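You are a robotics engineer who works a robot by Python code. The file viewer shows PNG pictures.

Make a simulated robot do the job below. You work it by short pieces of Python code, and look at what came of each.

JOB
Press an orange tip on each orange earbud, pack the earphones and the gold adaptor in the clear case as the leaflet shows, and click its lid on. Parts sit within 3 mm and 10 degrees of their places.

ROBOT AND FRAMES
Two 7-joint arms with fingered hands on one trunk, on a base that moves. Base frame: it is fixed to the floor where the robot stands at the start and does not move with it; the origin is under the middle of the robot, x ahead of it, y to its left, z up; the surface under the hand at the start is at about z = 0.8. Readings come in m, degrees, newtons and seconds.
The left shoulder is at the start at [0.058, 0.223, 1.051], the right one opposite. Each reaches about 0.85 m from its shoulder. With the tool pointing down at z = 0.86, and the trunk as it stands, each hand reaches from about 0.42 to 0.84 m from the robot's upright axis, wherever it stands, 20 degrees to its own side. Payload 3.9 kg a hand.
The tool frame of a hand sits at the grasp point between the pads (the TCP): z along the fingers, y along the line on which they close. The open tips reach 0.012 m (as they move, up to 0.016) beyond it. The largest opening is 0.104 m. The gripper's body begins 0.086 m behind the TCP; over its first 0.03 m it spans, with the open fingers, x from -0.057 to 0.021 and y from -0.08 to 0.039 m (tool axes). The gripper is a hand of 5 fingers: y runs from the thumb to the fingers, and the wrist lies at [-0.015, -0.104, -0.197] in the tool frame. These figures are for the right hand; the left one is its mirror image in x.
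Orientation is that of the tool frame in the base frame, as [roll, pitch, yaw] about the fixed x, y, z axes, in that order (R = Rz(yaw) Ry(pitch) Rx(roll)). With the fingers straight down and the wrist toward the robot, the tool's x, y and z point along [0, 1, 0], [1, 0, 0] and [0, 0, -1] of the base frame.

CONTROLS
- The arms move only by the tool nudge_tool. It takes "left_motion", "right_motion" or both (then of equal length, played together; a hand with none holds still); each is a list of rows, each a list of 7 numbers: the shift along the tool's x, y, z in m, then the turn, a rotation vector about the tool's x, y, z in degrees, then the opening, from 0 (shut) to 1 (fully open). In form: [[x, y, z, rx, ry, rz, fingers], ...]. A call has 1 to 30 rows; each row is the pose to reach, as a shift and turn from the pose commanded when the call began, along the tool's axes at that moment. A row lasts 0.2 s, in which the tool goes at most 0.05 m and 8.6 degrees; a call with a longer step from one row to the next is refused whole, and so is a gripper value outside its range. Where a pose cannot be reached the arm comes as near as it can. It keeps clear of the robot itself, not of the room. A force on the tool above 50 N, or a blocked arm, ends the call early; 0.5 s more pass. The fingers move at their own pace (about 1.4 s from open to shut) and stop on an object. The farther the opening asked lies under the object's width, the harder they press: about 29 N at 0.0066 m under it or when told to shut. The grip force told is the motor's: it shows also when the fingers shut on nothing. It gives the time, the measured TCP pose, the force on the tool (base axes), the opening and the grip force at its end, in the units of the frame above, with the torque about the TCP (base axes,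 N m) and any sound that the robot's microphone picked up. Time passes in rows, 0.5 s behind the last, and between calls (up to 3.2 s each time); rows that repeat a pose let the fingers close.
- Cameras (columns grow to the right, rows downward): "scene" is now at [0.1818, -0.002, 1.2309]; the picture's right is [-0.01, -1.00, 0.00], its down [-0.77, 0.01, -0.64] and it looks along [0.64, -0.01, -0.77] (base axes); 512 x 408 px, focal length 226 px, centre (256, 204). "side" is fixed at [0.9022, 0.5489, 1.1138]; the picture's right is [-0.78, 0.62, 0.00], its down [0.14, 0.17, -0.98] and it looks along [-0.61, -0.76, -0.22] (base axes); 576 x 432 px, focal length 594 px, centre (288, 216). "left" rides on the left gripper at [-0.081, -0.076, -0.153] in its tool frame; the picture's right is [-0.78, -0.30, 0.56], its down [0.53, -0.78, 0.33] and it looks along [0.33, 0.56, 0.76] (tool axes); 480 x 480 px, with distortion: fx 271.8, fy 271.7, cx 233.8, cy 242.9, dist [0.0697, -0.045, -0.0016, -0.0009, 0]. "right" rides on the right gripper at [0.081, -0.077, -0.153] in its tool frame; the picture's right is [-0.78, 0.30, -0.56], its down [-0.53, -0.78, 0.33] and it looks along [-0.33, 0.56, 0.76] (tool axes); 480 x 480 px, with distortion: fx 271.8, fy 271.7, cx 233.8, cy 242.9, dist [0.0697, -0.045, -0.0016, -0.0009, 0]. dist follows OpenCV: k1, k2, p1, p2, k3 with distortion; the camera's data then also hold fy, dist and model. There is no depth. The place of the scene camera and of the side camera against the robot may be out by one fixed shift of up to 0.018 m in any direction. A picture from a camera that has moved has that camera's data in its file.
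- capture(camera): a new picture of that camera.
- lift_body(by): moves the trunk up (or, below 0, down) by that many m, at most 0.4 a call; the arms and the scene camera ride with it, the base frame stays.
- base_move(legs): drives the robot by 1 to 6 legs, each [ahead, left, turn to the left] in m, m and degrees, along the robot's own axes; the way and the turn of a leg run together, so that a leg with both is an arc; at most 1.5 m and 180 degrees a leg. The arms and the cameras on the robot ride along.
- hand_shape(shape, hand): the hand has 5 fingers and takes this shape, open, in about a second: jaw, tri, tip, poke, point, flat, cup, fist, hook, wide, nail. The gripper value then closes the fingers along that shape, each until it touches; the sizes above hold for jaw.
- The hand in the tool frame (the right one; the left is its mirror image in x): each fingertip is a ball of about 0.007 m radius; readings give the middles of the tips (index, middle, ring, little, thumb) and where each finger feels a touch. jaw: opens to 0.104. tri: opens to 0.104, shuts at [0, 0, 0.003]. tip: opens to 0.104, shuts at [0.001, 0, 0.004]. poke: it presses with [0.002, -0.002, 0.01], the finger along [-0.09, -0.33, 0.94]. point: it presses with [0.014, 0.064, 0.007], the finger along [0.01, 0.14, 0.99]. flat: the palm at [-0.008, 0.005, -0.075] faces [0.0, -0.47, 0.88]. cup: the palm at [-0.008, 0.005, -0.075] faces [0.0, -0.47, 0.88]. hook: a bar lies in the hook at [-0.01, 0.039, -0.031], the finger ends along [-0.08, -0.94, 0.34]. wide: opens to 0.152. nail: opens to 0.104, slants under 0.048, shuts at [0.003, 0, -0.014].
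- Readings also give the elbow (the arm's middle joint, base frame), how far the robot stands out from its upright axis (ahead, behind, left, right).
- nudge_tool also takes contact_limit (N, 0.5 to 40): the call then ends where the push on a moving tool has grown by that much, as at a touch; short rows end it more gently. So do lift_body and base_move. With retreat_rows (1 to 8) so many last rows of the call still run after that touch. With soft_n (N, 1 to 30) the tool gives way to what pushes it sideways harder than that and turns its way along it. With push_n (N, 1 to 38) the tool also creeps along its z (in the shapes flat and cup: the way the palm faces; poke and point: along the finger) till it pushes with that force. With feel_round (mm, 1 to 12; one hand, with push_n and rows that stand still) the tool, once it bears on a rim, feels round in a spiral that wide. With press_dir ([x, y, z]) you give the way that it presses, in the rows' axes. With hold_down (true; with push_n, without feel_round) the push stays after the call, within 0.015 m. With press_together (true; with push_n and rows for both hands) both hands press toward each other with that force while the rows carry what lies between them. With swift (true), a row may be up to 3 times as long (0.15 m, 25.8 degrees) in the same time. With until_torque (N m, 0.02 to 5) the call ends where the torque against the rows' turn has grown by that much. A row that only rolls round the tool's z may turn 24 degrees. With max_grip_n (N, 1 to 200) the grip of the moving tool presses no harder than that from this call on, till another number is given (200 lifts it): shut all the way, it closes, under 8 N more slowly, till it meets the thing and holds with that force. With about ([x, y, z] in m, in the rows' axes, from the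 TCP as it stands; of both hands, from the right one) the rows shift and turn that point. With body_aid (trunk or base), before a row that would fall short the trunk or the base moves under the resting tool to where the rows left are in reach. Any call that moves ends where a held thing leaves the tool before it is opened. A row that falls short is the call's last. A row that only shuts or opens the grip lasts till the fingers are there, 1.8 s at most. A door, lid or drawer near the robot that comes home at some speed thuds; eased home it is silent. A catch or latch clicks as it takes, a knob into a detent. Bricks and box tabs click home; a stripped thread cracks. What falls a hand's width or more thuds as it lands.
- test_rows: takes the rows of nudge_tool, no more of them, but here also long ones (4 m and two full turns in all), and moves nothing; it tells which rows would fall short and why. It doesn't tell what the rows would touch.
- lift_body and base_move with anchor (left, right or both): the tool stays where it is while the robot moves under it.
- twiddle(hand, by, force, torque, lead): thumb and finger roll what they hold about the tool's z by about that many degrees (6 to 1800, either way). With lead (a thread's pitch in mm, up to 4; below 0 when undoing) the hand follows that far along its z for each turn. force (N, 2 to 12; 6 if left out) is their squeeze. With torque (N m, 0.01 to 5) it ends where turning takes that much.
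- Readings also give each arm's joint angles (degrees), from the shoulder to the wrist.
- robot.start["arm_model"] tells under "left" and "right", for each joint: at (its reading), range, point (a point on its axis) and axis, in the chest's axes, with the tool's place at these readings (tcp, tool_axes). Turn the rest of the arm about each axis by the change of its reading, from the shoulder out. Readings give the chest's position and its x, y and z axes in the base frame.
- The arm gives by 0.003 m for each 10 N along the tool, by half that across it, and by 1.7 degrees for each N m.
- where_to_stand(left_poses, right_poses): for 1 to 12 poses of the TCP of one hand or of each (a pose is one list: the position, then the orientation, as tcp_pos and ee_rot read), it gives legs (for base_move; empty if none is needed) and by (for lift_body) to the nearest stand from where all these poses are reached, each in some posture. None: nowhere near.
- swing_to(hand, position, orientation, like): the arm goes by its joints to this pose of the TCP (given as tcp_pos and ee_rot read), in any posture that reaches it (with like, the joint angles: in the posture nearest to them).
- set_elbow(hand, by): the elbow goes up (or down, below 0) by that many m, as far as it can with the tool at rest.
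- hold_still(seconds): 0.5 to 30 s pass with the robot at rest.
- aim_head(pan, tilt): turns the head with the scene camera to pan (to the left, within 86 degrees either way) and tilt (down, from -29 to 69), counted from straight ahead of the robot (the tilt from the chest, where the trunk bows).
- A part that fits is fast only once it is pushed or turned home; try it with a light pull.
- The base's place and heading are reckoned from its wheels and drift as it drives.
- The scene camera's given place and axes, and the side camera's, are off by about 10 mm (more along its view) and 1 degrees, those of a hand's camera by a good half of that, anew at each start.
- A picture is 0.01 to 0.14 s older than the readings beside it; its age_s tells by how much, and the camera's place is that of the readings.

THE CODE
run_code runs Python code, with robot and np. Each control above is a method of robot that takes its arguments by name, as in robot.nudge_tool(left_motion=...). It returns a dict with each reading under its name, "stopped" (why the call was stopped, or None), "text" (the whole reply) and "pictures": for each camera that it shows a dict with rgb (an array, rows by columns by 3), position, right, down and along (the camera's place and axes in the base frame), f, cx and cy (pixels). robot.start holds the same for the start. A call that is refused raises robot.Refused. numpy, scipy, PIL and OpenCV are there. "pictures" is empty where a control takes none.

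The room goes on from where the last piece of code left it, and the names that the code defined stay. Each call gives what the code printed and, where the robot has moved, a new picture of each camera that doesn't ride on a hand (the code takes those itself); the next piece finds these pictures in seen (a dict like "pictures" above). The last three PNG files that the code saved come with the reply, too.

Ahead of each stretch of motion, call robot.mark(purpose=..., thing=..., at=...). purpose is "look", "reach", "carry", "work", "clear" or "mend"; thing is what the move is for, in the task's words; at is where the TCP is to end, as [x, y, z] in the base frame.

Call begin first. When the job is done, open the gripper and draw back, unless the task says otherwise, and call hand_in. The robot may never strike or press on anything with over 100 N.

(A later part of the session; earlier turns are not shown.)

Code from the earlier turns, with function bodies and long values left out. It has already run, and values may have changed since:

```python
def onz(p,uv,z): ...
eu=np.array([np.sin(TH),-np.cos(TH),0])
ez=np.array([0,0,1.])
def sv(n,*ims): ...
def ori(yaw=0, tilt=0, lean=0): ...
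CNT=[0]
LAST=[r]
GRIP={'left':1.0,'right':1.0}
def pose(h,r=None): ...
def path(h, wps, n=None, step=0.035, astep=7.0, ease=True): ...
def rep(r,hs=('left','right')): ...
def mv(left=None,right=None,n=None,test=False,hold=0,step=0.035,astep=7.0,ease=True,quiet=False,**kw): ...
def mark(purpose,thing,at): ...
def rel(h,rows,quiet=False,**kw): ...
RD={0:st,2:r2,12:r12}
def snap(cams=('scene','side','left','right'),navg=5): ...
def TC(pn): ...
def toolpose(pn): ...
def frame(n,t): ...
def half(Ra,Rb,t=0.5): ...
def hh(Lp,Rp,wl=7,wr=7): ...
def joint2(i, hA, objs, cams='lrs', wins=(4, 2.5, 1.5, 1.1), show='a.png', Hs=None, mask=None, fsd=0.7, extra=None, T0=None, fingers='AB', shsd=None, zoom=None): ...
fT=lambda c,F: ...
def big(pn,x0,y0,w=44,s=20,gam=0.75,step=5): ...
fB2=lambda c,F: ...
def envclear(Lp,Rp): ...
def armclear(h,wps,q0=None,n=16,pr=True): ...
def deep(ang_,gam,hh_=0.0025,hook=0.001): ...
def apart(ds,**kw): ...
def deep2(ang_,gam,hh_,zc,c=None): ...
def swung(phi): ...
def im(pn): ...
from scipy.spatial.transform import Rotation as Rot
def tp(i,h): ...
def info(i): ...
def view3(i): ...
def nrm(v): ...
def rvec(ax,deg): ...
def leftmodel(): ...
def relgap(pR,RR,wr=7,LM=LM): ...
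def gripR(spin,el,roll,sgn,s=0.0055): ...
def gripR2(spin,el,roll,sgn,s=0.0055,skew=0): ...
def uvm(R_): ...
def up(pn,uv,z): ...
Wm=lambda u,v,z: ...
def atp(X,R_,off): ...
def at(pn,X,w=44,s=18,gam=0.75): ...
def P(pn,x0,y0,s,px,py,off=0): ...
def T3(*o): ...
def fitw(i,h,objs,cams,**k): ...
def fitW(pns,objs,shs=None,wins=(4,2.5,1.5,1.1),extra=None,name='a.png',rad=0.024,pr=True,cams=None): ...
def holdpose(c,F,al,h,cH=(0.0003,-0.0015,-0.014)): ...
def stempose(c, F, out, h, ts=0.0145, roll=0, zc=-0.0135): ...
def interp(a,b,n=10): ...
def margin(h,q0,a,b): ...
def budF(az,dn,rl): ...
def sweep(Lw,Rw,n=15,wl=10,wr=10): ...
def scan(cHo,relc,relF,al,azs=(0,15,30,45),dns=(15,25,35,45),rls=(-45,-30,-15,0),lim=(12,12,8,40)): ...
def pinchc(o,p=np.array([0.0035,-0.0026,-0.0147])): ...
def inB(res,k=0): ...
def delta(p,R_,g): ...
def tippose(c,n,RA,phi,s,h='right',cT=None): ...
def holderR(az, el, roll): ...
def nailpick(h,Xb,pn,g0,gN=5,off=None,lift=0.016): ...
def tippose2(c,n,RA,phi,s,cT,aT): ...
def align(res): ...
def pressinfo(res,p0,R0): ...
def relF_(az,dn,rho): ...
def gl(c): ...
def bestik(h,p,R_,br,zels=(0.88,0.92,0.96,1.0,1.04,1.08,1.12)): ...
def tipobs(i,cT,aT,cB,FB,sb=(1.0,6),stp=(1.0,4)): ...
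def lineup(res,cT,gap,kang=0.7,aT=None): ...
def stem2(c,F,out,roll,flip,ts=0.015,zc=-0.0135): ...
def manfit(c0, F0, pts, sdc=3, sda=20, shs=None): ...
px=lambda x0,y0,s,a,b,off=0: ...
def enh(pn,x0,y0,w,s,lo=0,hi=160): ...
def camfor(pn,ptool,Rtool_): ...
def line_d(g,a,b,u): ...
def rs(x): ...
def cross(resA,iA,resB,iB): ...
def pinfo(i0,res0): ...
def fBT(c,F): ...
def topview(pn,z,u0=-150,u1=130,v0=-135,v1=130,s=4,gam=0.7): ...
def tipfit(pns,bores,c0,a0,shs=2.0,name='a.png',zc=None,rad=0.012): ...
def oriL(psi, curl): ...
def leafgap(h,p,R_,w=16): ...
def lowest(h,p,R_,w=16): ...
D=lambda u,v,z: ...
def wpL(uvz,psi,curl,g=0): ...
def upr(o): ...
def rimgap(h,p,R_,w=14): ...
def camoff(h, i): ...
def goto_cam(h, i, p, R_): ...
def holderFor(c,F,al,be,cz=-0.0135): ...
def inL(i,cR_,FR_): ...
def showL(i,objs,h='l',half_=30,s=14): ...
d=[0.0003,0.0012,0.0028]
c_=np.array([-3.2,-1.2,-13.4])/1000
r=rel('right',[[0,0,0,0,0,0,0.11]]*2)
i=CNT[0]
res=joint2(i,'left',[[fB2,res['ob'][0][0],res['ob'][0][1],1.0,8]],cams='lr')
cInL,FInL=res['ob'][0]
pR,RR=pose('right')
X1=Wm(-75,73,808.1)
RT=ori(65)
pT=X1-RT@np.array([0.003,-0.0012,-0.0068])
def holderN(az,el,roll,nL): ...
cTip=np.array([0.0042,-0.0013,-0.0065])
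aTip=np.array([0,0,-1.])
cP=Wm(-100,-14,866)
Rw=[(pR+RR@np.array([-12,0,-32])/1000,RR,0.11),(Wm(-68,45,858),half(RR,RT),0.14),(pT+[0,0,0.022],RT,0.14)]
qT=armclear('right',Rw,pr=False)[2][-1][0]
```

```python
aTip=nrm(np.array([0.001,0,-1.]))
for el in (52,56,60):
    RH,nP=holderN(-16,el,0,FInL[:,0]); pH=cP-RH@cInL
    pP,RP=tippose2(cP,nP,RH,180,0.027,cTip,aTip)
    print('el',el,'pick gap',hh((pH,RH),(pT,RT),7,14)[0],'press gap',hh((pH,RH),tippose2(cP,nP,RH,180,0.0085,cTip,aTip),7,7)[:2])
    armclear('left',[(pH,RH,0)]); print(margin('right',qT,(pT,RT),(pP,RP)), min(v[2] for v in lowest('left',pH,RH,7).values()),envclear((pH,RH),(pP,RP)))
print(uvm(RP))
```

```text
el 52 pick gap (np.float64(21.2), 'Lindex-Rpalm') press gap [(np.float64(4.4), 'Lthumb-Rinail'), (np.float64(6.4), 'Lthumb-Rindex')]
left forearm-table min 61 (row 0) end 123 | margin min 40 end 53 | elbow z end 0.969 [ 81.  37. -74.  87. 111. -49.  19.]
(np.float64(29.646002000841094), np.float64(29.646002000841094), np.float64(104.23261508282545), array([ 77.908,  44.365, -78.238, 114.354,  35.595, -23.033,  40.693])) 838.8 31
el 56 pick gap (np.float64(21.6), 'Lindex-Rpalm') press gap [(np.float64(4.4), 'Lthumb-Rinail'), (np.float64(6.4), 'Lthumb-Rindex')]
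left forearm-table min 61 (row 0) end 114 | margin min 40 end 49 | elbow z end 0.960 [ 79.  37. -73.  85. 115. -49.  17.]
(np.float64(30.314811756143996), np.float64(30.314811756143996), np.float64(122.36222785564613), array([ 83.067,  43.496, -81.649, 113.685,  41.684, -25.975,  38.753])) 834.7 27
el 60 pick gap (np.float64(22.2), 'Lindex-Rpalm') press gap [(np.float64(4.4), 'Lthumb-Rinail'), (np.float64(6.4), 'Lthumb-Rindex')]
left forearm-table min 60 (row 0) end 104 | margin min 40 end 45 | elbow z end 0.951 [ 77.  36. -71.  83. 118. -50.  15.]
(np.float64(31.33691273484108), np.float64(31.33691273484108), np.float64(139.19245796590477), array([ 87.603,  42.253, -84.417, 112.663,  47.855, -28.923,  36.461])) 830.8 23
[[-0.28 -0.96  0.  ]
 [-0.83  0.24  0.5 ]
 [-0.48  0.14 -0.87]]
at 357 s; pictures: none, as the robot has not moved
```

```python
def both(Lw,Rw,dL=0,dR=0,n=None,test=False,wl=8,wr=12,**kw):
    nL=path('left',Lw,None,0.035,7.0,True)+dL; nR=path('right',Rw,None,0.035,7.0,True)+dR; n=n or max(nL,nR)
    L=[[0]*6+[GRIP['left']]]*dL+path('left',Lw,n-dL); R_=[[0]*6+[GRIP['right']]]*dR+path('right',Rw,n-dR)
    if test:
        f=lambda h,x:(pose(h)[0]+pose(h)[1]@np.array(x[:3]),pose(h)[1]@Rot.from_rotvec(np.radians(x[3:6])).as_matrix())
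        a=[hh(f('left',x),f('right',y),wl,wr)[0] for x,y in zip(L,R_)]; print(n,'hands',[int(k[0]) for k in a],min(a)[1]); print('env',[int(envclear(f('left',x),f('right',y))) for x,y in zip(L,R_)])
        print(robot.test_rows(left_motion=L,right_motion=R_)['text'].split('\n')[0]); return
    r=robot.nudge_tool(left_motion=L,right_motion=R_,**kw); LAST[0]=r; GRIP['left']=Lw[-1][2]; GRIP['right']=Rw[-1][2]; rep(r); heard(r); return r
def heard(r):
    s=[l for l in r['text'].split('\n') if 'heard' in l or 'sound' in l]
    if s: print('SOUND',s)
RH,nP=holderN(-16,57,0,FInL[:,0]); pH=cP-RH@cInL
Lw=[(pH,RH,0)]
both(Lw,Rw,dL=4,test=True)
```

```text
14 hands [11, 20, 22, 25, 28, 32, 35, 37, 38, 40, 40, 39, 34, 30] Linail-Rthumb
env [21, 27, 31, 34, 35, 32, 25, 22, 21, 21, 22, 23, 24, 22]
every row is in reach
at 357 s; pictures: scene, side
```

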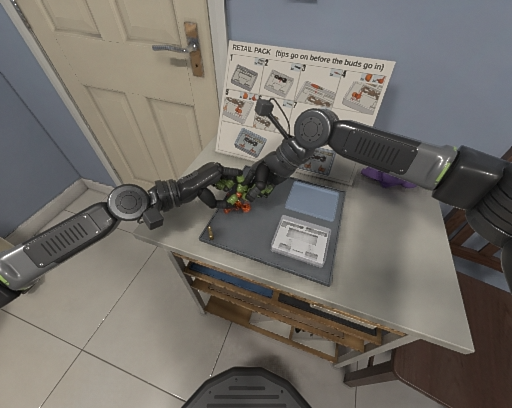

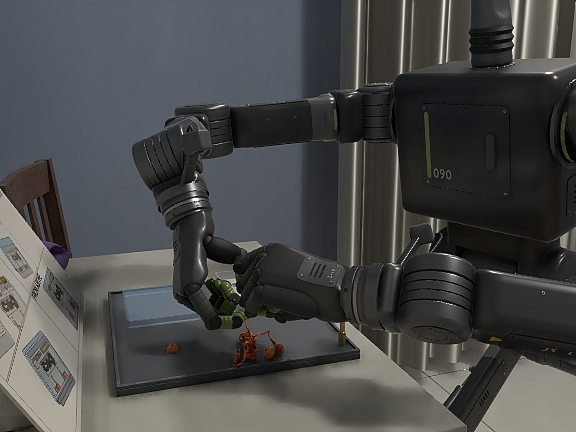

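```python
mark('reach','orange tip 1',pT)
r=both(Lw,Rw,dL=4); print(r['left_touch'])
snap(navg=8); i=CNT[0]
o=fitW(['r%d'%i,'d%d'%i],[(fT,X1,frame(ez,eu),3,3)],shs=[0.5,2],extra=upr,rad=0.014)
pR,RR=toolpose('r%d'%i); print(RR.T@(o[0][0]-pR)*1000)
sv('b.png',big('l%d'%i,205,250,60,14,gam=0.6),at('d%d'%i,cP,110,7,0.6))
```

```text
stopped: None | clock 359.9 | {'left_touch': [[-0.0042, 0.0043, -0.0119], None, None, None, [-0.0034, -0.007, -0.013]], "left joints allow a turn about the tool's z of": [80.0, -130.0], "right joints allow a turn about the tool's z of": [140.0, -70.0], 'stops so far': 1}
left uvz [-89.914 -12.703 855.2  ] rot [-173.2, 52.9, 61.8] F [0.5, 0.2, -0.2] T [0.0, -0.01, -0.02] w 0.0059 gf 8.2 idx [-0.0041, 0.0089, -0.0138] th [-0.0034, -0.0111, -0.015] q [78.4, 36.9, -72.6, 85.1, 115.7, -48.9, 16.6]
right uvz [-74.511  75.539 823.6  ] rot [-179.8, -0.1, 134.3] F [0.3, 0.2, 0.4] T [-0.02, -0.01, 0.01] w 0.0144 gf 0.1 idx [0.0024, 0.0142, -0.014] th [0.0023, -0.0148, -0.0149] q [98.1, 27.7, -93.5, 83.2, 80.4, -49.6, 14.8]
[[-0.0042, 0.0043, -0.0119], None, None, None, [-0.0034, -0.007, -0.013]]
snap 164
  fit [-75.   71.5 808.2] [[0.0, 0.0, 1.0], [1.0, -0.0, -0.0]]
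  shifts [-0.1  0.1 -1.4  0.2]
[ 4.373 -1.265 16.508]
at 360 s; pictures: scene, side, a.png, b.png
```

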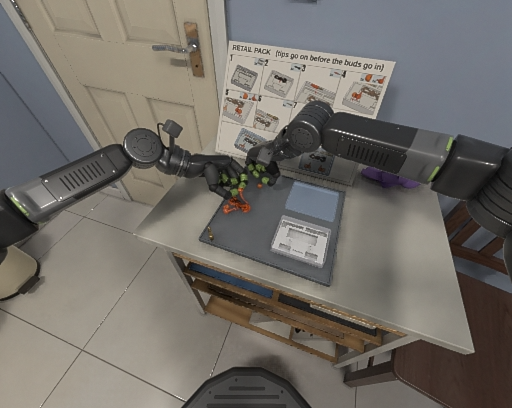

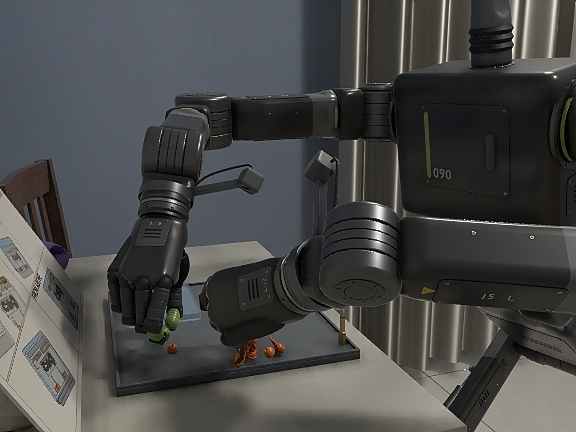

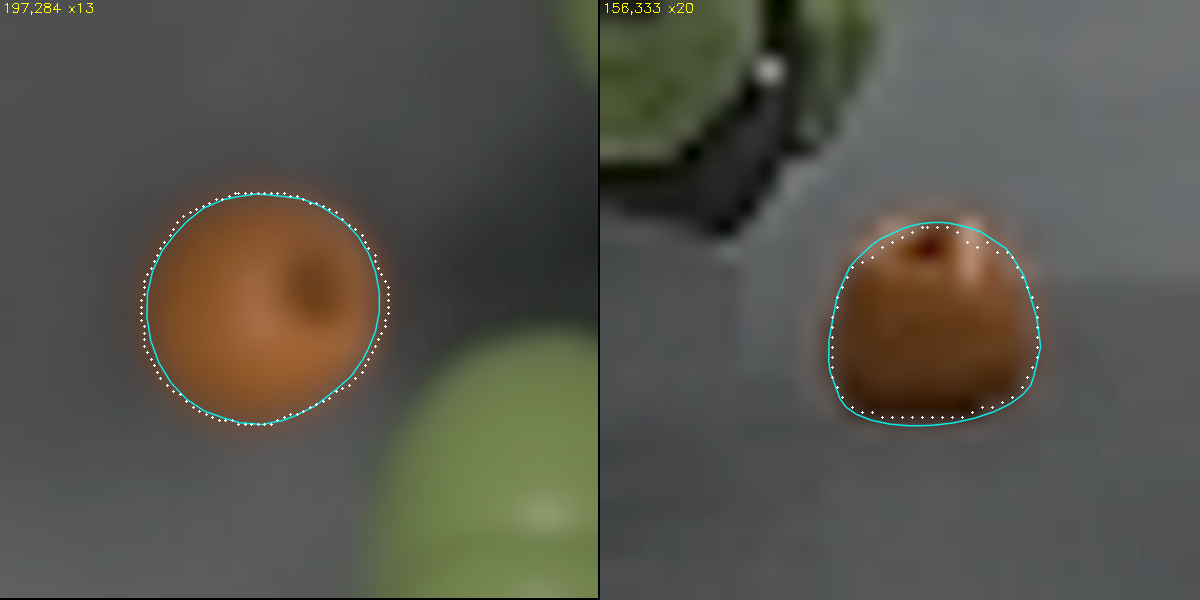

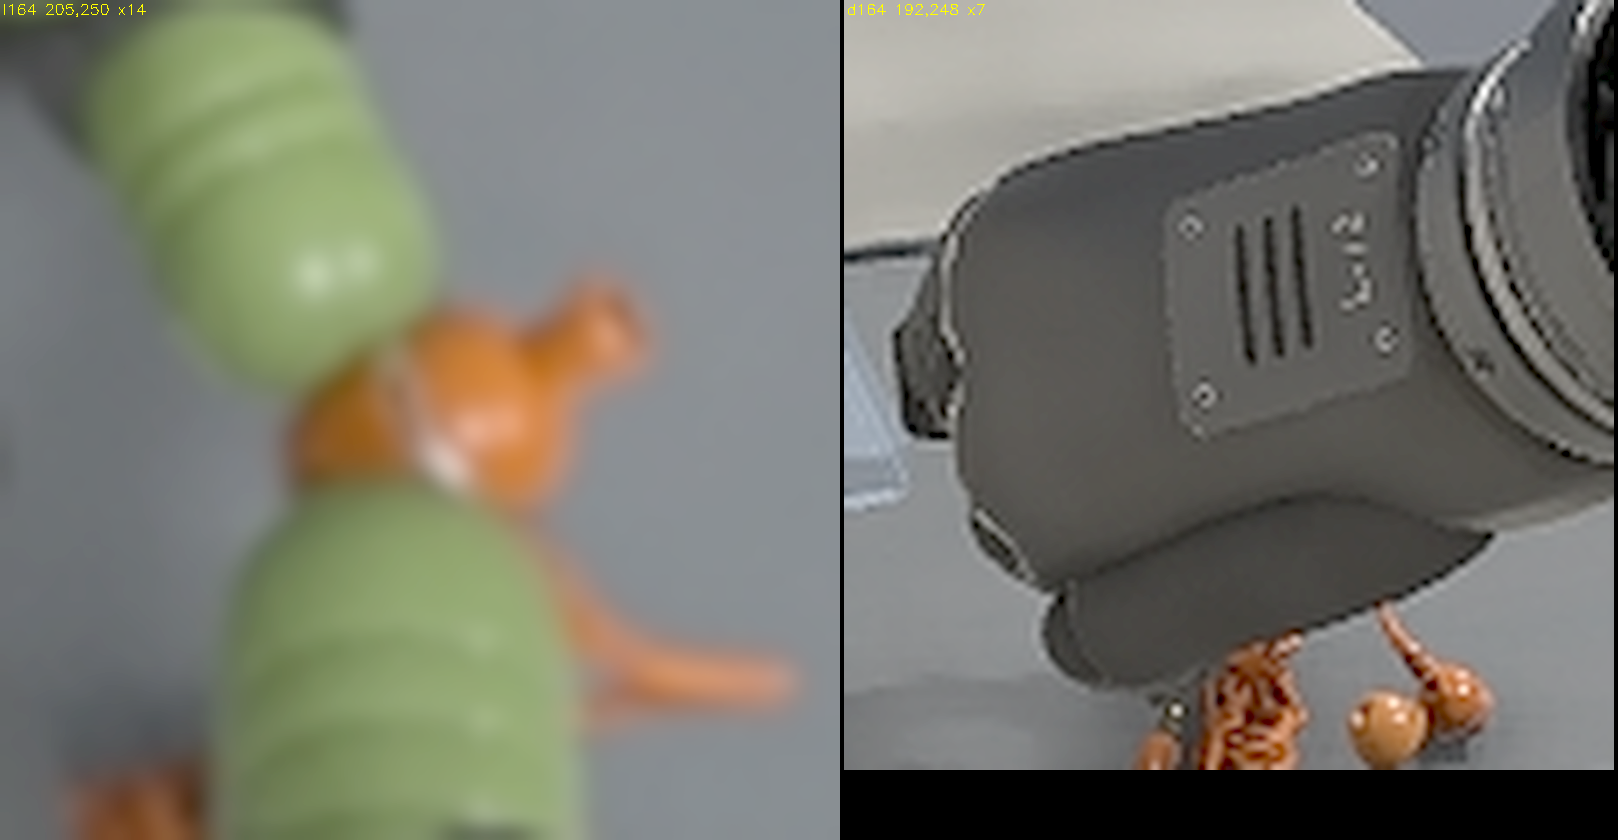

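```python
r=nailpick('right',o[0][0],'r%d'%i,0.14)
r=rel('right',[[0]*7]*3,max_grip_n=6,push_n=3); print(r['right_touch'],r['left_touch'],r['left_grip_width'])
snap(navg=6); i=CNT[0]
pR,RR=toolpose('r%d'%i)
o=fitW(['r%d'%i],[(fT,pR+RR@cTip,frame(ez,eu),1.5,3)],shs=[0.3],extra=upr,rad=0.014); print(RR.T@(o[0][0]-pR)*1000)
sv('b.png',big('l%d'%i,205,250,60,14,gam=0.6),big('r%d'%i,195,260,60,14,gam=0.6))
```

```text
d [ 1.373 -0.065 23.308]
stopped: stopped in row 5 (right hand): the force on the tool changed by as much as was asked; the commanded pose now lies on the row's line, as far along as the tool got | clock 361.8 | {'left_touch': [[-0.0043, 0.0045, -0.0117], None, None, None, [-0.0033, -0.0076, -0.0129]], 'right_touch': [[0.0061, 0.0147, -0.0069], None, None, None, [0.0013, -0.0141, -0.007]], "right joints allow a turn about the tool's z of": [140.0, -70.0], 'stops so far': 1, 'stopped in row 5 (right hand)': "the force on the tool changed by as much as was asked; the commanded pose now lies on the row's line, as far along as the tool got"}
right uvz [-73.305  75.46  800.5  ] rot [180.0, -0.1, 134.4] F [0.3, -0.9, 1.9] T [0.01, -0.01, 0.02] w 0.0141 gf 0.0 idx [0.0024, 0.0142, -0.014] th [0.0023, -0.0148, -0.0149] q [96.4, 27.4, -95.2, 82.8, 78.9, -47.0, 15.4]
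stopped: None | clock 363.1 | {'left_mean force': [-0.04, -0.41, -0.24], 'left_touch': [[-0.004, 0.0048, -0.0114], None, None, None, [-0.0026, -0.0074, -0.0135]], 'right_mean force': [1.17, 0.81, 2.46], 'right_touch': [[0.0063, 0.0055, -0.0083], None, None, None, [0.0059, -0.006, -0.0096]], "right joints allow a turn about the tool's z of": [140.0, -70.0], 'stops so far': 1}
right uvz [-73.222  74.957 800.8  ] rot [180.0, -0.1, 134.4] F [1.0, 0.6, 2.3] T [0.01, 0.01, 0.0] w 0.0063 gf 6.4 idx [0.0036, 0.0088, -0.0144] th [0.0031, -0.0122, -0.016] q [96.4, 27.5, -95.1, 83.0, 78.9, -47.1, 15.4]
[[0.0063, 0.0055, -0.0083], None, None, None, [0.0059, -0.006, -0.0096]] [[-0.004, 0.0048, -0.0114], None, None, None, [-0.0026, -0.0074, -0.0135]] 0.0059
snap 165
  fit [-74.2  69.2 808.1] [[0.0, -0.0, 1.0], [1.0, 0.0, -0.0]]
  shifts [0. 0.]
[ 4.667 -1.783 -6.531]
at 363 s; pictures: scene, side, a.png, b.png
```

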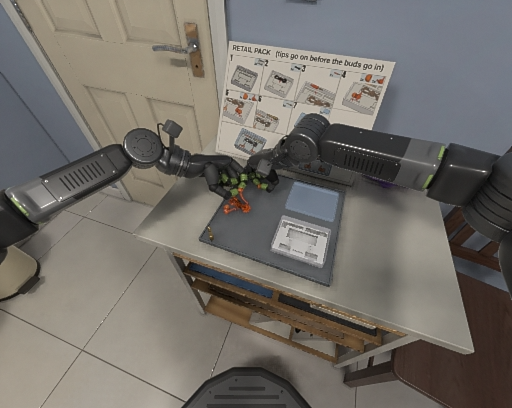

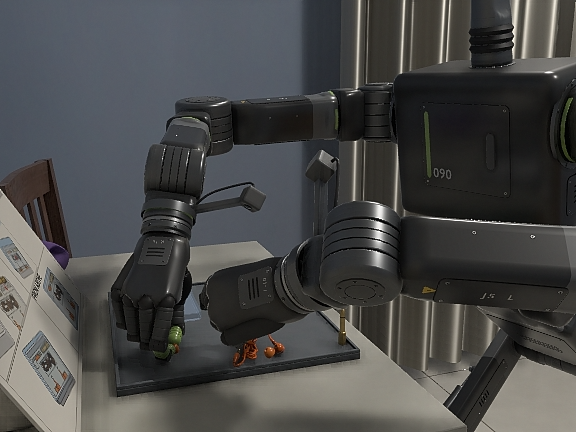

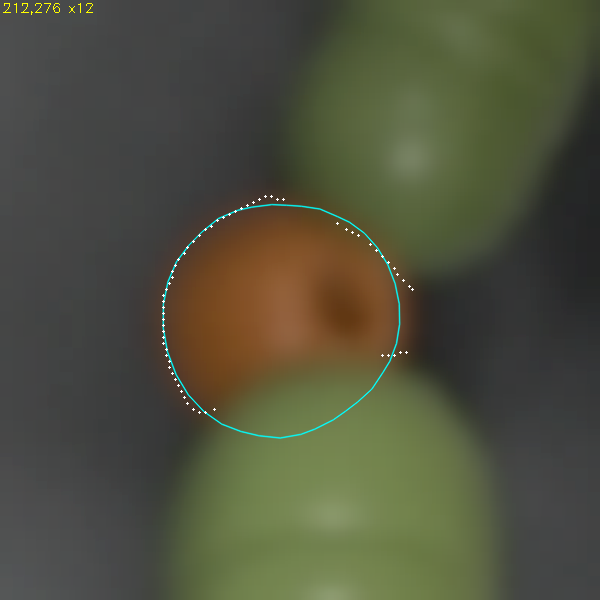

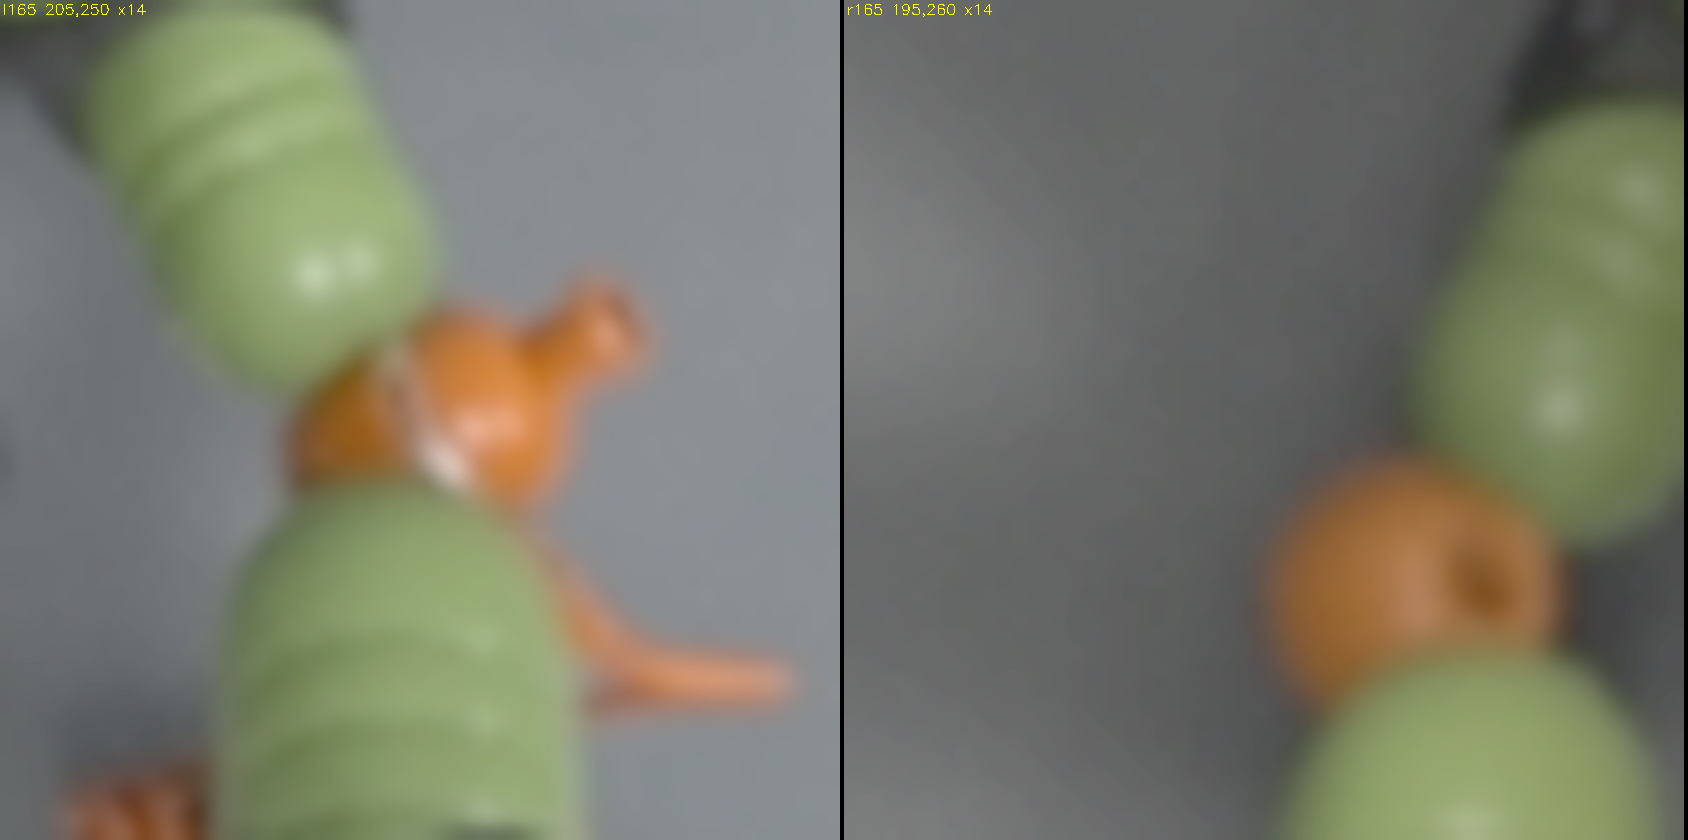

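```python
g=TC('r165')
print('bore',onz(g,px(195,260,14,1485,575,844),-0.0148)*1000)
for k in (165,):
    print(RD[k]['right_fingertips'][0],RD[k]['right_fingertips'][4],RD[k]['right_touch'])
# earlier presses, for comparison
for k in sorted(RD):
    r_=RD[k]; t_=r_.get('right_touch')
    if t_ and t_[0] and t_[4] and 0.005<r_['right_grip_width']<0.008 and k>100: print(k,r_['clock'],r_['right_grip_width'],r_['right_grasp_force'],t_[0],t_[4],r_['right_fingertips'][0],r_['right_fingertips'][4])
```

```text
bore [  4.387  -1.678 -14.8  ]
[0.0036, 0.0088, -0.0144] [0.0031, -0.0122, -0.016] [[0.0063, 0.0055, -0.0083], None, None, None, [0.0059, -0.006, -0.0096]]
101 215.0 0.0051 3.3 [0.0074, 0.004, -0.0071] [0.0048, -0.0066, -0.0081] [0.0033, 0.009, -0.0139] [0.0035, -0.0114, -0.015]
105 234.3 0.0062 6.1 [0.0034, 0.0037, -0.0093] [0.0024, -0.0069, -0.0101] [0.0038, 0.009, -0.0123] [0.0031, -0.012, -0.0155]
106 236.8 0.0063 5.7 [0.0023, 0.0045, -0.0092] [0.0035, -0.0069, -0.0105] [0.0038, 0.009, -0.0123] [0.0031, -0.012, -0.0155]
107 237.1 0.0063 6.3 [0.002, 0.0033, -0.0084] [0.0033, -0.0068, -0.0107] [0.0038, 0.009, -0.0123] [0.0031, -0.012, -0.0155]
108 238.2 0.0063 6.4 [0.0035, 0.0039, -0.0093] [0.003, -0.0071, -0.01] [0.0038, 0.009, -0.0123] [0.0031, -0.012, -0.0155]
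109 239.9 0.0059 6.0 [0.0027, 0.0035, -0.0091] [0.003, -0.0071, -0.0098] [0.0038, 0.0091, -0.0137] [0.0026, -0.0114, -0.0143]
111 242.0 0.0055 11.8 [0.0031, 0.0044, -0.0099] [0.0029, -0.0064, -0.0104] [0.0036, 0.0082, -0.0141] [0.0026, -0.0114, -0.0143]
112 244.0 0.0067 12.8 [0.0034, 0.0032, -0.012] [0.0023, -0.0068, -0.0112] [0.0043, 0.0081, -0.0145] [0.0032, -0.0123, -0.0163]
129 277.3 0.0064 5.9 [0.0038, 0.0039, -0.0096] [0.0034, -0.0075, -0.0102] [0.0037, 0.0094, -0.0138] [0.0026, -0.0118, -0.0151]
130 280.4 0.0052 6.1 [0.004, 0.0034, -0.0102] [0.0035, -0.0072, -0.0096] [0.0038, 0.0078, -0.0138] [0.003, -0.0128, -0.0153]
131 281.3 0.0052 5.8 [0.0045, 0.0026, -0.0109] [0.0032, -0.0075, -0.0103] [0.0038, 0.0078, -0.0138] [0.003, -0.0128, -0.0153]
132 283.0 0.0055 6.5 [0.0041, 0.0036, -0.0095] [0.0018, -0.0064, -0.0116] [0.0038, 0.0078, -0.0138] [0.0016, -0.0134, -0.0145]
133 284.1 0.0054 11.0 [0.0036, 0.0033, -0.0085] [0.0046, -0.007, -0.0103] [0.0038, 0.0078, -0.0138] [0.0026, -0.012, -0.0152]
134 285.5 0.0056 11.6 [0.0052, 0.003, -0.0105] [0.0024, -0.007, -0.013] [0.0045, 0.008, -0.0138] [0.0019, -0.0119, -0.0157]
135 287.9 0.0055 13.0 [0.0062, 0.0026, -0.0124] [0.0046, -0.0063, -0.0137] [0.0048, 0.0064, -0.0154] [0.0031, -0.0104, -0.0168]
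136 289.7 0.0053 8.1 [0.0052, 0.0033, -0.0105] [0.0042, -0.0055, -0.0141] [0.0034, 0.0074, -0.0141] [0.0041, -0.0111, -0.0149]
165 363.1 0.0063 6.4 [0.0063, 0.0055, -0.0083] [0.0059, -0.006, -0.0096] [0.0036, 0.0088, -0.0144] [0.0031, -0.0122, -0.016]
at 363 s; pictures: none, as the robot has not moved
```

```python
r=rel('right',[[0,0,-0.0005,0,0,0,0.105],[0,0,-0.0005,0,0,0,0.105],[0.0016,-0.0003,-0.0005,0,0,0,0.105],[0.0016,-0.0003,-0.0005,0,0,0,0.105]])
snap(navg=6); i=CNT[0]
pR,RR=toolpose('r%d'%i)
o=fitW(['r%d'%i],[(fT,pR+RR@cTip,frame(ez,eu),1.5,3)],shs=[0.3],extra=upr,rad=0.014); print(RR.T@(o[0][0]-pR)*1000)
```

```text
stopped: None | clock 364.6 | {'left_touch': [[-0.0036, 0.0054, -0.0121], None, None, None, [-0.0023, -0.0073, -0.0128]], 'right_touch': [[0.0066, 0.0162, -0.0071], None, None, None, None], "right joints allow a turn about the tool's z of": [140.0, -70.0], 'stops so far': 1}
right uvz [-73.655  74.686 800.8  ] rot [180.0, -0.1, 134.4] F [0.1, -1.3, 2.1] T [0.05, 0.0, 0.01] w 0.0103 gf 0.1 idx [0.0041, 0.0119, -0.0136] th [0.0016, -0.0129, -0.015] q [96.4, 27.6, -95.1, 83.3, 78.6, -47.1, 15.8]
snap 166
  fit [-75.4  70.3 808.3] [[0.0, 0.0, 1.0], [1.0, 0.0, -0.0]]
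  shifts [-0.1  0. ]
[ 3.505 -0.791 -6.044]
at 365 s; pictures: scene, side, a.png
```

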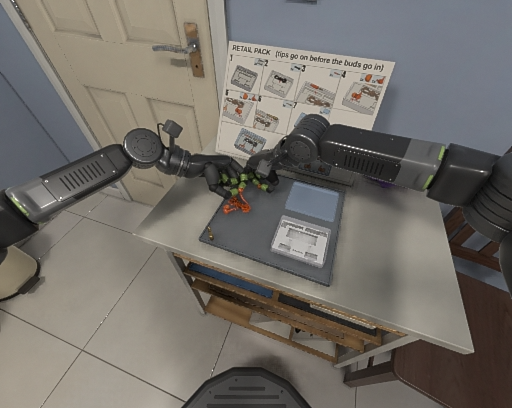

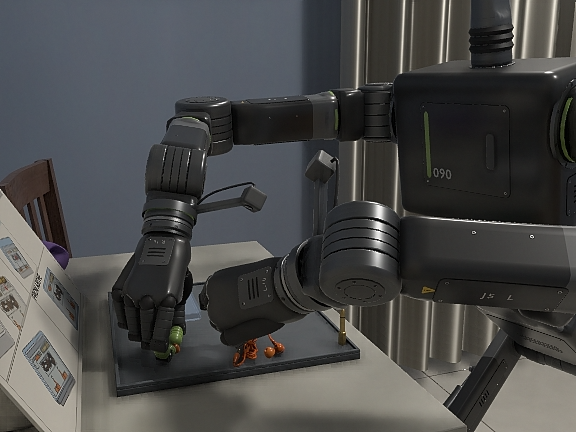

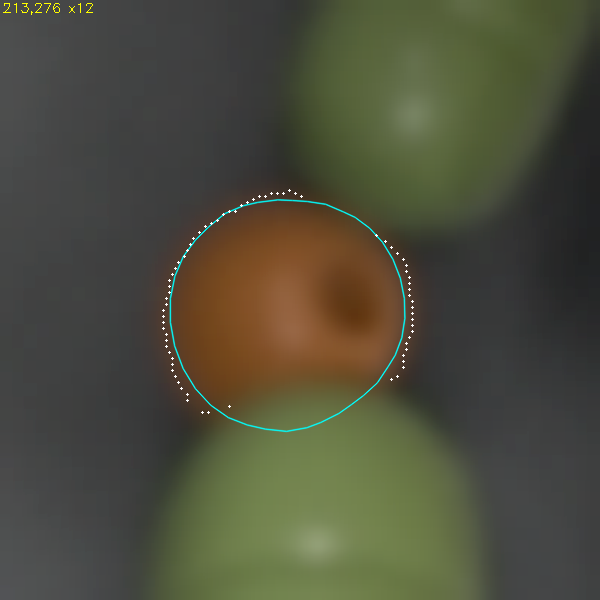

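```python
r=rel('right',[[0]*7]*3,max_grip_n=6,push_n=3); print(r['right_touch'],r['left_touch'],r['left_grip_width'])
snap(navg=6); i=CNT[0]
pR,RR=toolpose('r%d'%i)
o=fitW(['r%d'%i],[(fT,pR+RR@cTip,frame(ez,eu),1.5,3)],shs=[0.3],extra=upr,rad=0.014); print(RR.T@(o[0][0]-pR)*1000)
cTip=RR.T@(o[0][0]-pR)
pR,RR=pose('right'); pL,RL=pose('left')
cB=pL+RL@np.array([-0.0045,-0.002,-0.013]); nB=RL@FInL[:,0]
pP,RP=tippose2(cB,nB,RL,180,0.027,cTip,aTip)
Rw=[(pR+[0,0,0.018],RR,0),(Wm(-52,48,868),half(RR,RP),0),(pP+0.008*nB+D(3,8,0),half(RR,RP,0.93),0),(pP,RP,0)]
armclear('right',Rw); sweep(None,Rw,20,6,6); print((np.array(path('right',Rw,16))[:4,:3]*1000).round(1))
```

```text
stopped: None | clock 366.4 | {'left_mean force': [0.07, 0.14, -0.02], 'left_touch': [[-0.0041, 0.0053, -0.0114], None, None, None, [-0.0029, -0.0072, -0.0131]], 'right_mean force': [0.11, 0.12, 3.14], 'right_touch': [[0.0051, 0.0082, -0.0089], None, None, None, [0.0048, -0.0052, -0.0107]], "right joints allow a turn about the tool's z of": [140.0, -70.0], 'stops so far': 1}
right uvz [-73.405  73.177 802.   ] rot [179.9, -0.1, 134.4] F [0.0, 0.0, 3.3] T [0.03, -0.06, 0.0] w 0.0069 gf 6.1 idx [0.0049, 0.0102, -0.0137] th [0.003, -0.0121, -0.0157] q [96.3, 27.5, -95.1, 83.2, 78.6, -47.0, 15.7]
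[[0.0051, 0.0082, -0.0089], None, None, None, [0.0048, -0.0052, -0.0107]] [[-0.0041, 0.0053, -0.0114], None, None, None, [-0.0029, -0.0072, -0.0131]] 0.006
snap 167
  fit [-74.   68.8 808.1] [[0.0, -0.0, 1.0], [1.0, 0.0, -0.0]]
  shifts [-0.  0.]
[ 4.247 -1.335 -6.662]
right forearm-table min 125 (row 15) end 125 | margin min 30 end 30 | elbow z end 0.987 [ 84.  44. -82. 113.  44. -27.  37.]
hands [20, 23, 26, 24, 22, 21, 17, 15, 16, 18, 21, 18, 17, 20, 23, 27, 28, 30, 26, 21] Lindex-Rindex
env [7, 14, 20, 25, 26, 26, 26, 26, 26, 26, 26, 26, 26, 26, 26, 26, 26, 26, 26, 26]
[[  0.    0.   -7.9]
 [  0.    0.  -17.4]
 [  1.7  -3.5 -23.7]
 [  3.6  -7.7 -30.4]]
at 366 s; pictures: scene, side, a.png
```

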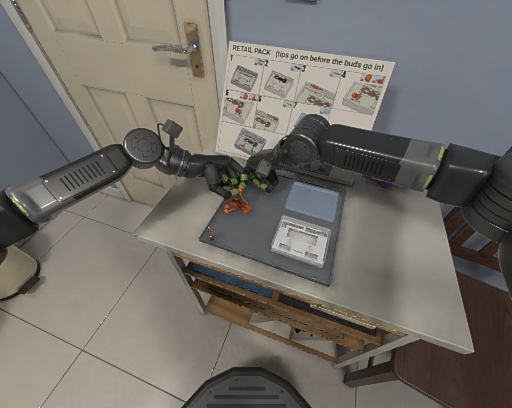

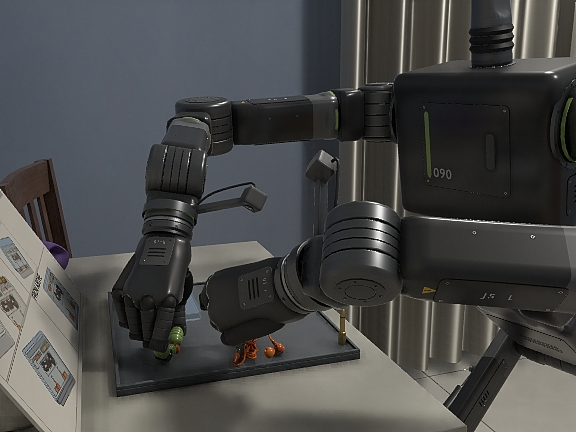

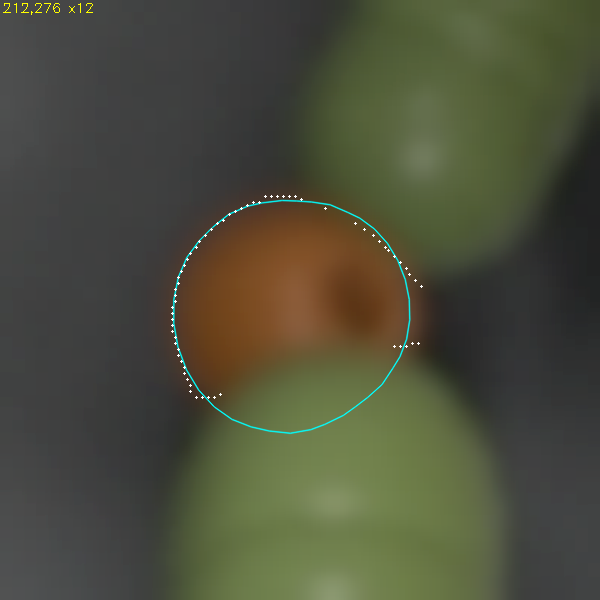

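```python
mark('carry','orange tip 1',pP)
r=mv(None,Rw); heard(r); print(r['right_touch'],r['left_touch'])
snap(navg=8); i=CNT[0]
cInL=np.array([-0.0045,-0.002,-0.013])
res=joint2(i,'left',tipobs(i,cTip,aTip,cInL,FInL),cams='lr'); align(res)
sv('b.png',big('l%d'%i,205,225,80,11,gam=0.7),big('r%d'%i,195,265,80,11,gam=0.7))
```

```text
stopped: None | clock 368.4 | {'left_touch': [[-0.0041, 0.0042, -0.0104], None, None, None, [-0.0027, -0.007, -0.0119]], 'right_touch': [[0.004, 0.0043, -0.0104], None, None, None, [0.0049, -0.0058, -0.0105]], "right joints allow a turn about the tool's z of": [100.0, -10.0], 'stops so far': 1}
right uvz [-89.312 -10.337 882.2  ] rot [147.0, 0.0, 142.9] F [-0.3, 0.5, -0.2] T [0.02, 0.01, -0.04] w 0.0063 gf 5.9 idx [0.0031, 0.0098, -0.0139] th [0.003, -0.0121, -0.0157] q [82.6, 43.0, -81.0, 113.5, 42.8, -27.5, 37.5]
[[0.004, 0.0043, -0.0104], None, None, None, [0.0049, -0.0058, -0.0105]] [[-0.0041, 0.0042, -0.0104], None, None, None, [-0.0027, -0.007, -0.0119]]
snap 168
dt [ 1.86 -0.49  0.79] A fingers [[-4.2, 9.0, -13.6], [-4.4, -11.3, -15.4]] B fingers [[3.4, 9.5, -13.8], [2.5, -12.0, -15.7]] shifts [-0.2 -0.3 -0.1 -0. ]
  in left [ -4.1  -2.8 -10. ] [-0.999  0.009 -0.031] [-0.03 -0.46  0.89] | in right [ 4.2 -5.  18.6] [-0.103 -0.036 -0.994] [ 0.45 -0.89 -0.01]
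  in left [-29.2  -6.1 -16.4] [-0.986 -0.141 -0.086] [ 0.14 -0.99 -0.  ] | in right [ 5.1 -0.4 -7.1] [ 0.047  0.018 -0.999] [ 1.   -0.    0.05]
nozzle end depth in tip -11.8 lateral [-1.77 -4.91 -0.17] angle [-3.1  8.6  0. ]
at 368 s; pictures: scene, side, a.png, b.png
```

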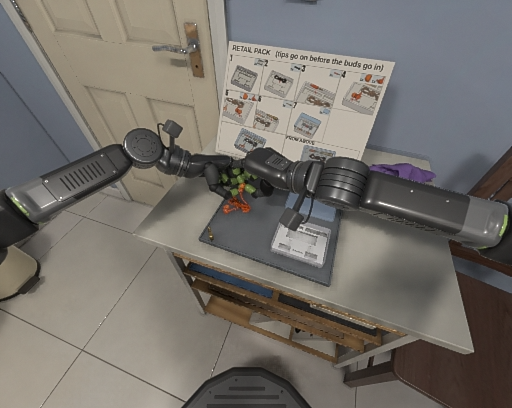

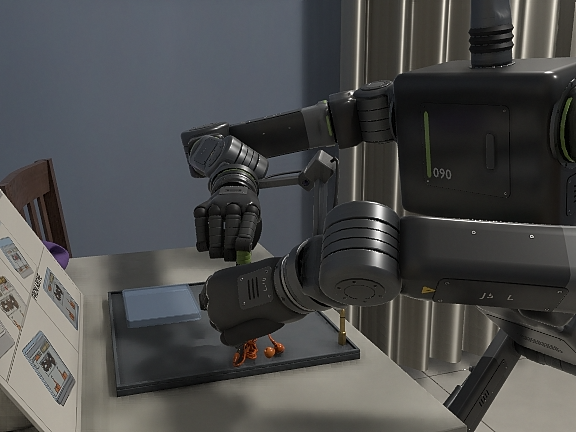

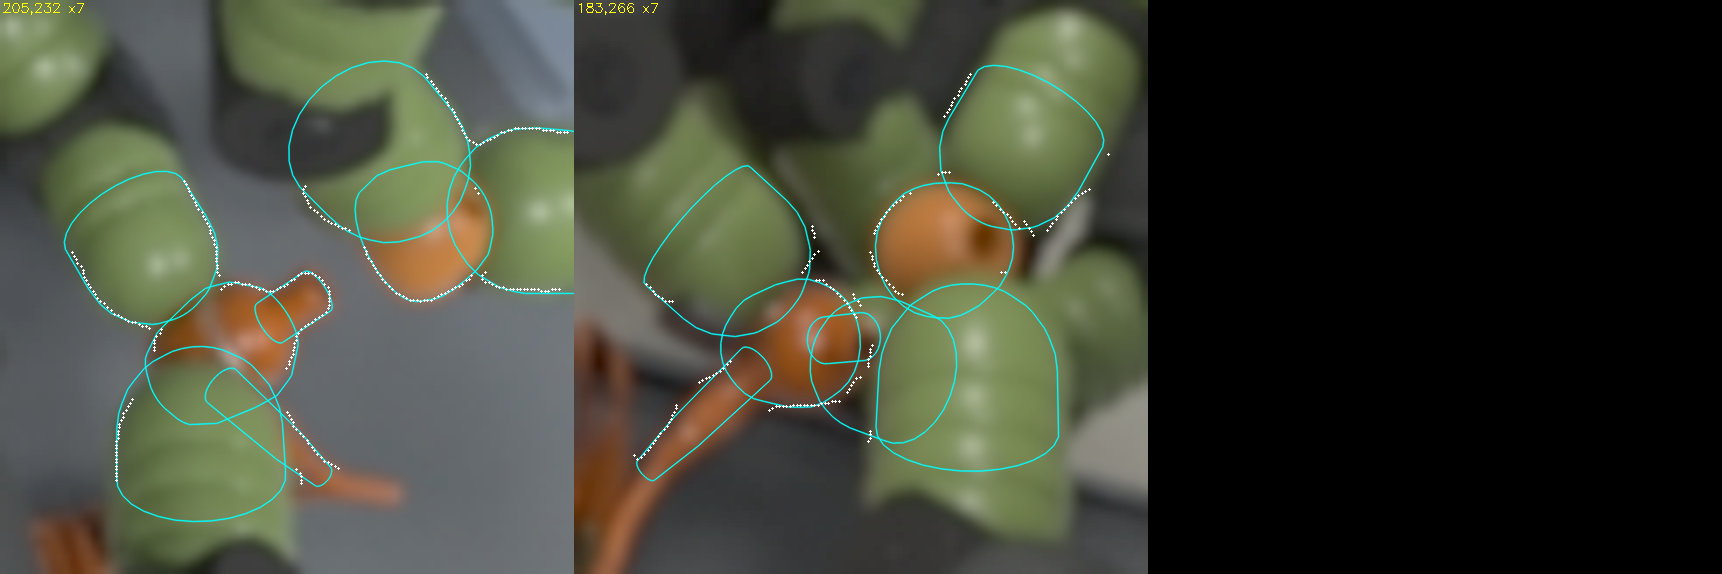

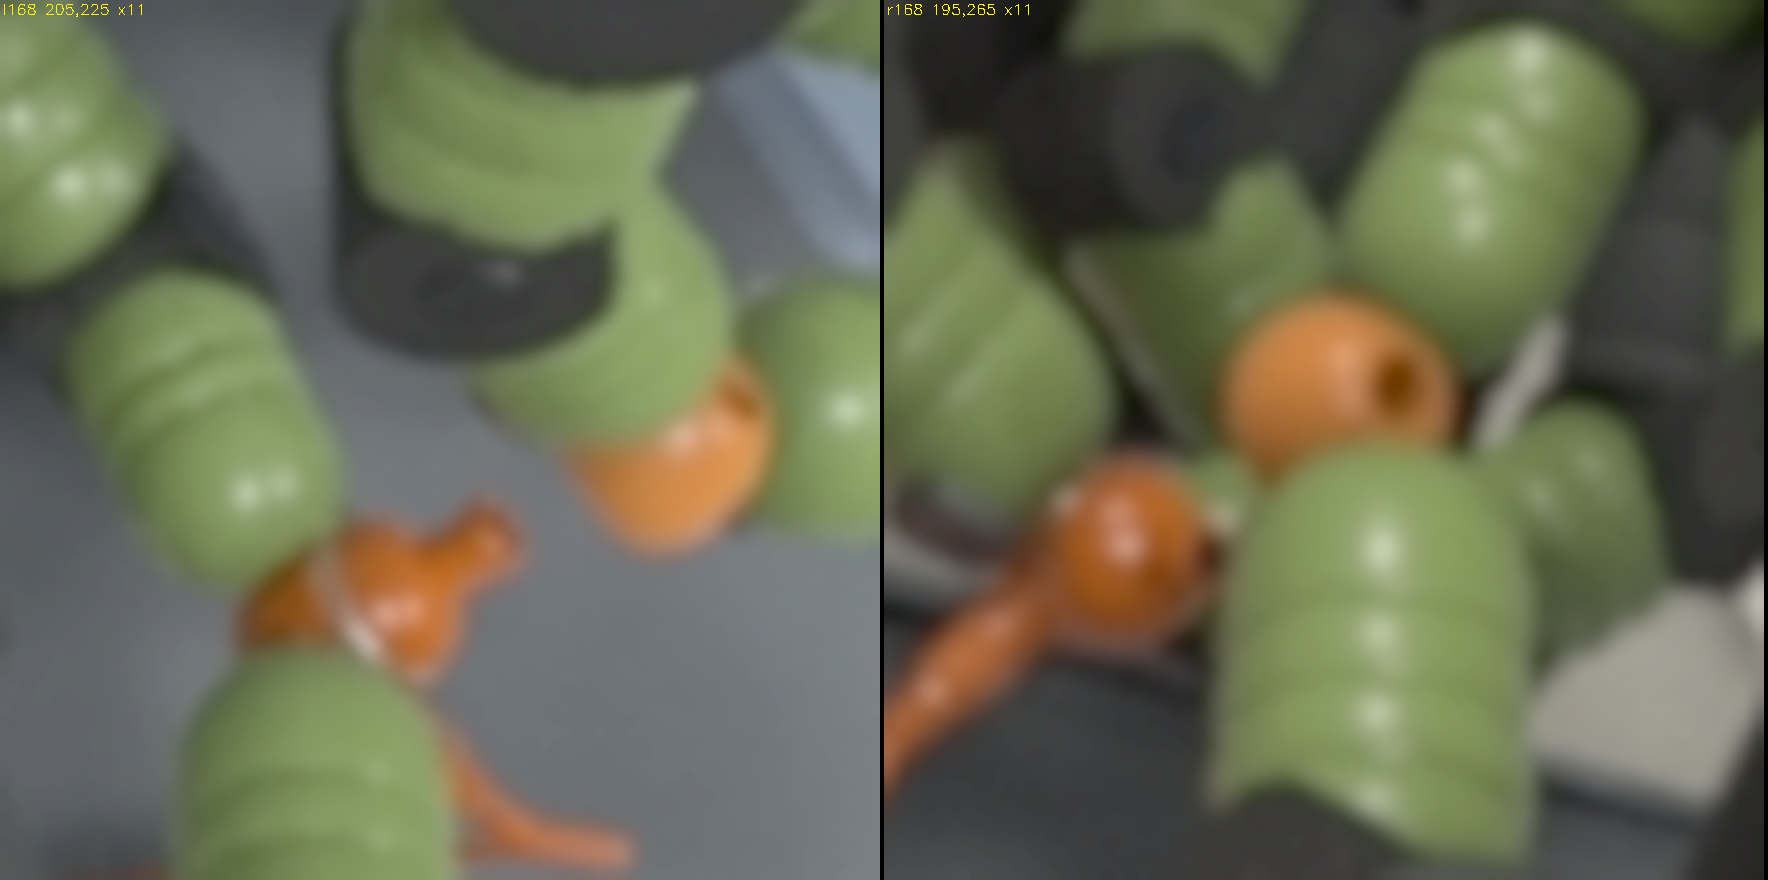

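```python
res168=res
aT=nrm(np.array([0.02,0.01,-1.])); cT=np.array([0.0045,-0.001,-0.0066])
d,w=lineup(res,cT,0.004,0.85,aT); print(d*1000,w)
d[1]+=0.0004
mark('work','orange tip 1',pose('right')[0]+pose('right')[1]@d)
r=rel('right',[[*(d*[0.7,0.7,0.3]),*(w*0.6),0],[*(d*[1,1,0.75]),*w,0],[*d,*w,0]],about=[float(x) for x in cT],contact_limit=2.2); heard(r); print(r['right_touch'],r['left_touch'])
snap(navg=8); i=CNT[0]
res=joint2(i,'left',tipobs(i,cT,aT,*res168['ob'][0]),cams='lr'); align(res); cross(res168,168,res,i)
sv('b.png',big('l%d'%i,205,235,70,12,gam=0.7),big('r%d'%i,195,270,70,12,gam=0.7))
```

```text
[-2.091 -4.593  7.069] [-2.214  5.996  0.016]
stopped: None | clock 369.5 | {'left_touch': [[-0.0038, 0.0034, -0.0099], None, None, None, [-0.0027, -0.0066, -0.0113]], 'right_touch': [[0.0043, 0.0055, -0.0085], None, None, None, [0.0046, -0.0064, -0.0106]], "right joints allow a turn about the tool's z of": [150.0, 0.0], 'stops so far': 1}
right uvz [-87.489  -9.22  875.   ] rot [144.5, -4.7, 146.5] F [-0.6, -0.6, -0.5] T [0.02, 0.04, -0.01] w 0.0071 gf 6.4 idx [0.0042, 0.0096, -0.0138] th [0.0018, -0.0111, -0.0151] q [84.8, 44.1, -86.2, 109.5, 52.6, -16.4, 31.4]
[[0.0043, 0.0055, -0.0085], None, None, None, [0.0046, -0.0064, -0.0106]] [[-0.0038, 0.0034, -0.0099], None, None, None, [-0.0027, -0.0066, -0.0113]]
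snap 169
dt [ 1.58 -0.43  1.96] A fingers [[-4.1, 9.0, -13.4], [-3.9, -11.6, -14.7]] B fingers [[3.3, 9.1, -14.2], [1.0, -10.1, -16.2]] shifts [-0.2 -0.2 -0.5  0.1]
  in left [-3.9 -3.1 -9.9] [-0.998  0.061  0.025] [-0.   -0.39  0.92] | in right [ 4.5 -0.9 11.7] [-0.053 -0.051 -0.997] [ 0.39 -0.92  0.03]
  in left [-23.4  -3.2 -12.9] [-0.997 -0.007 -0.082] [ 0.01 -1.   -0.01] | in right [ 4.8  1.6 -7.9] [ 0.016  0.056 -0.998] [ 1.   -0.    0.02]
nozzle end depth in tip -5.6 lateral [-0.89 -2.92 -0.18] angle [-6.1  3.9  0.1]
nozzle end in R by travel [ 4.164 -1.889 -2.98 ] tip [ 5.067 -0.355 -7.116]
by this fit [ 3.774 -1.609 -2.505] tip [ 4.754  1.627 -7.918]
at 369 s; pictures: scene, side, a.png, b.png
```

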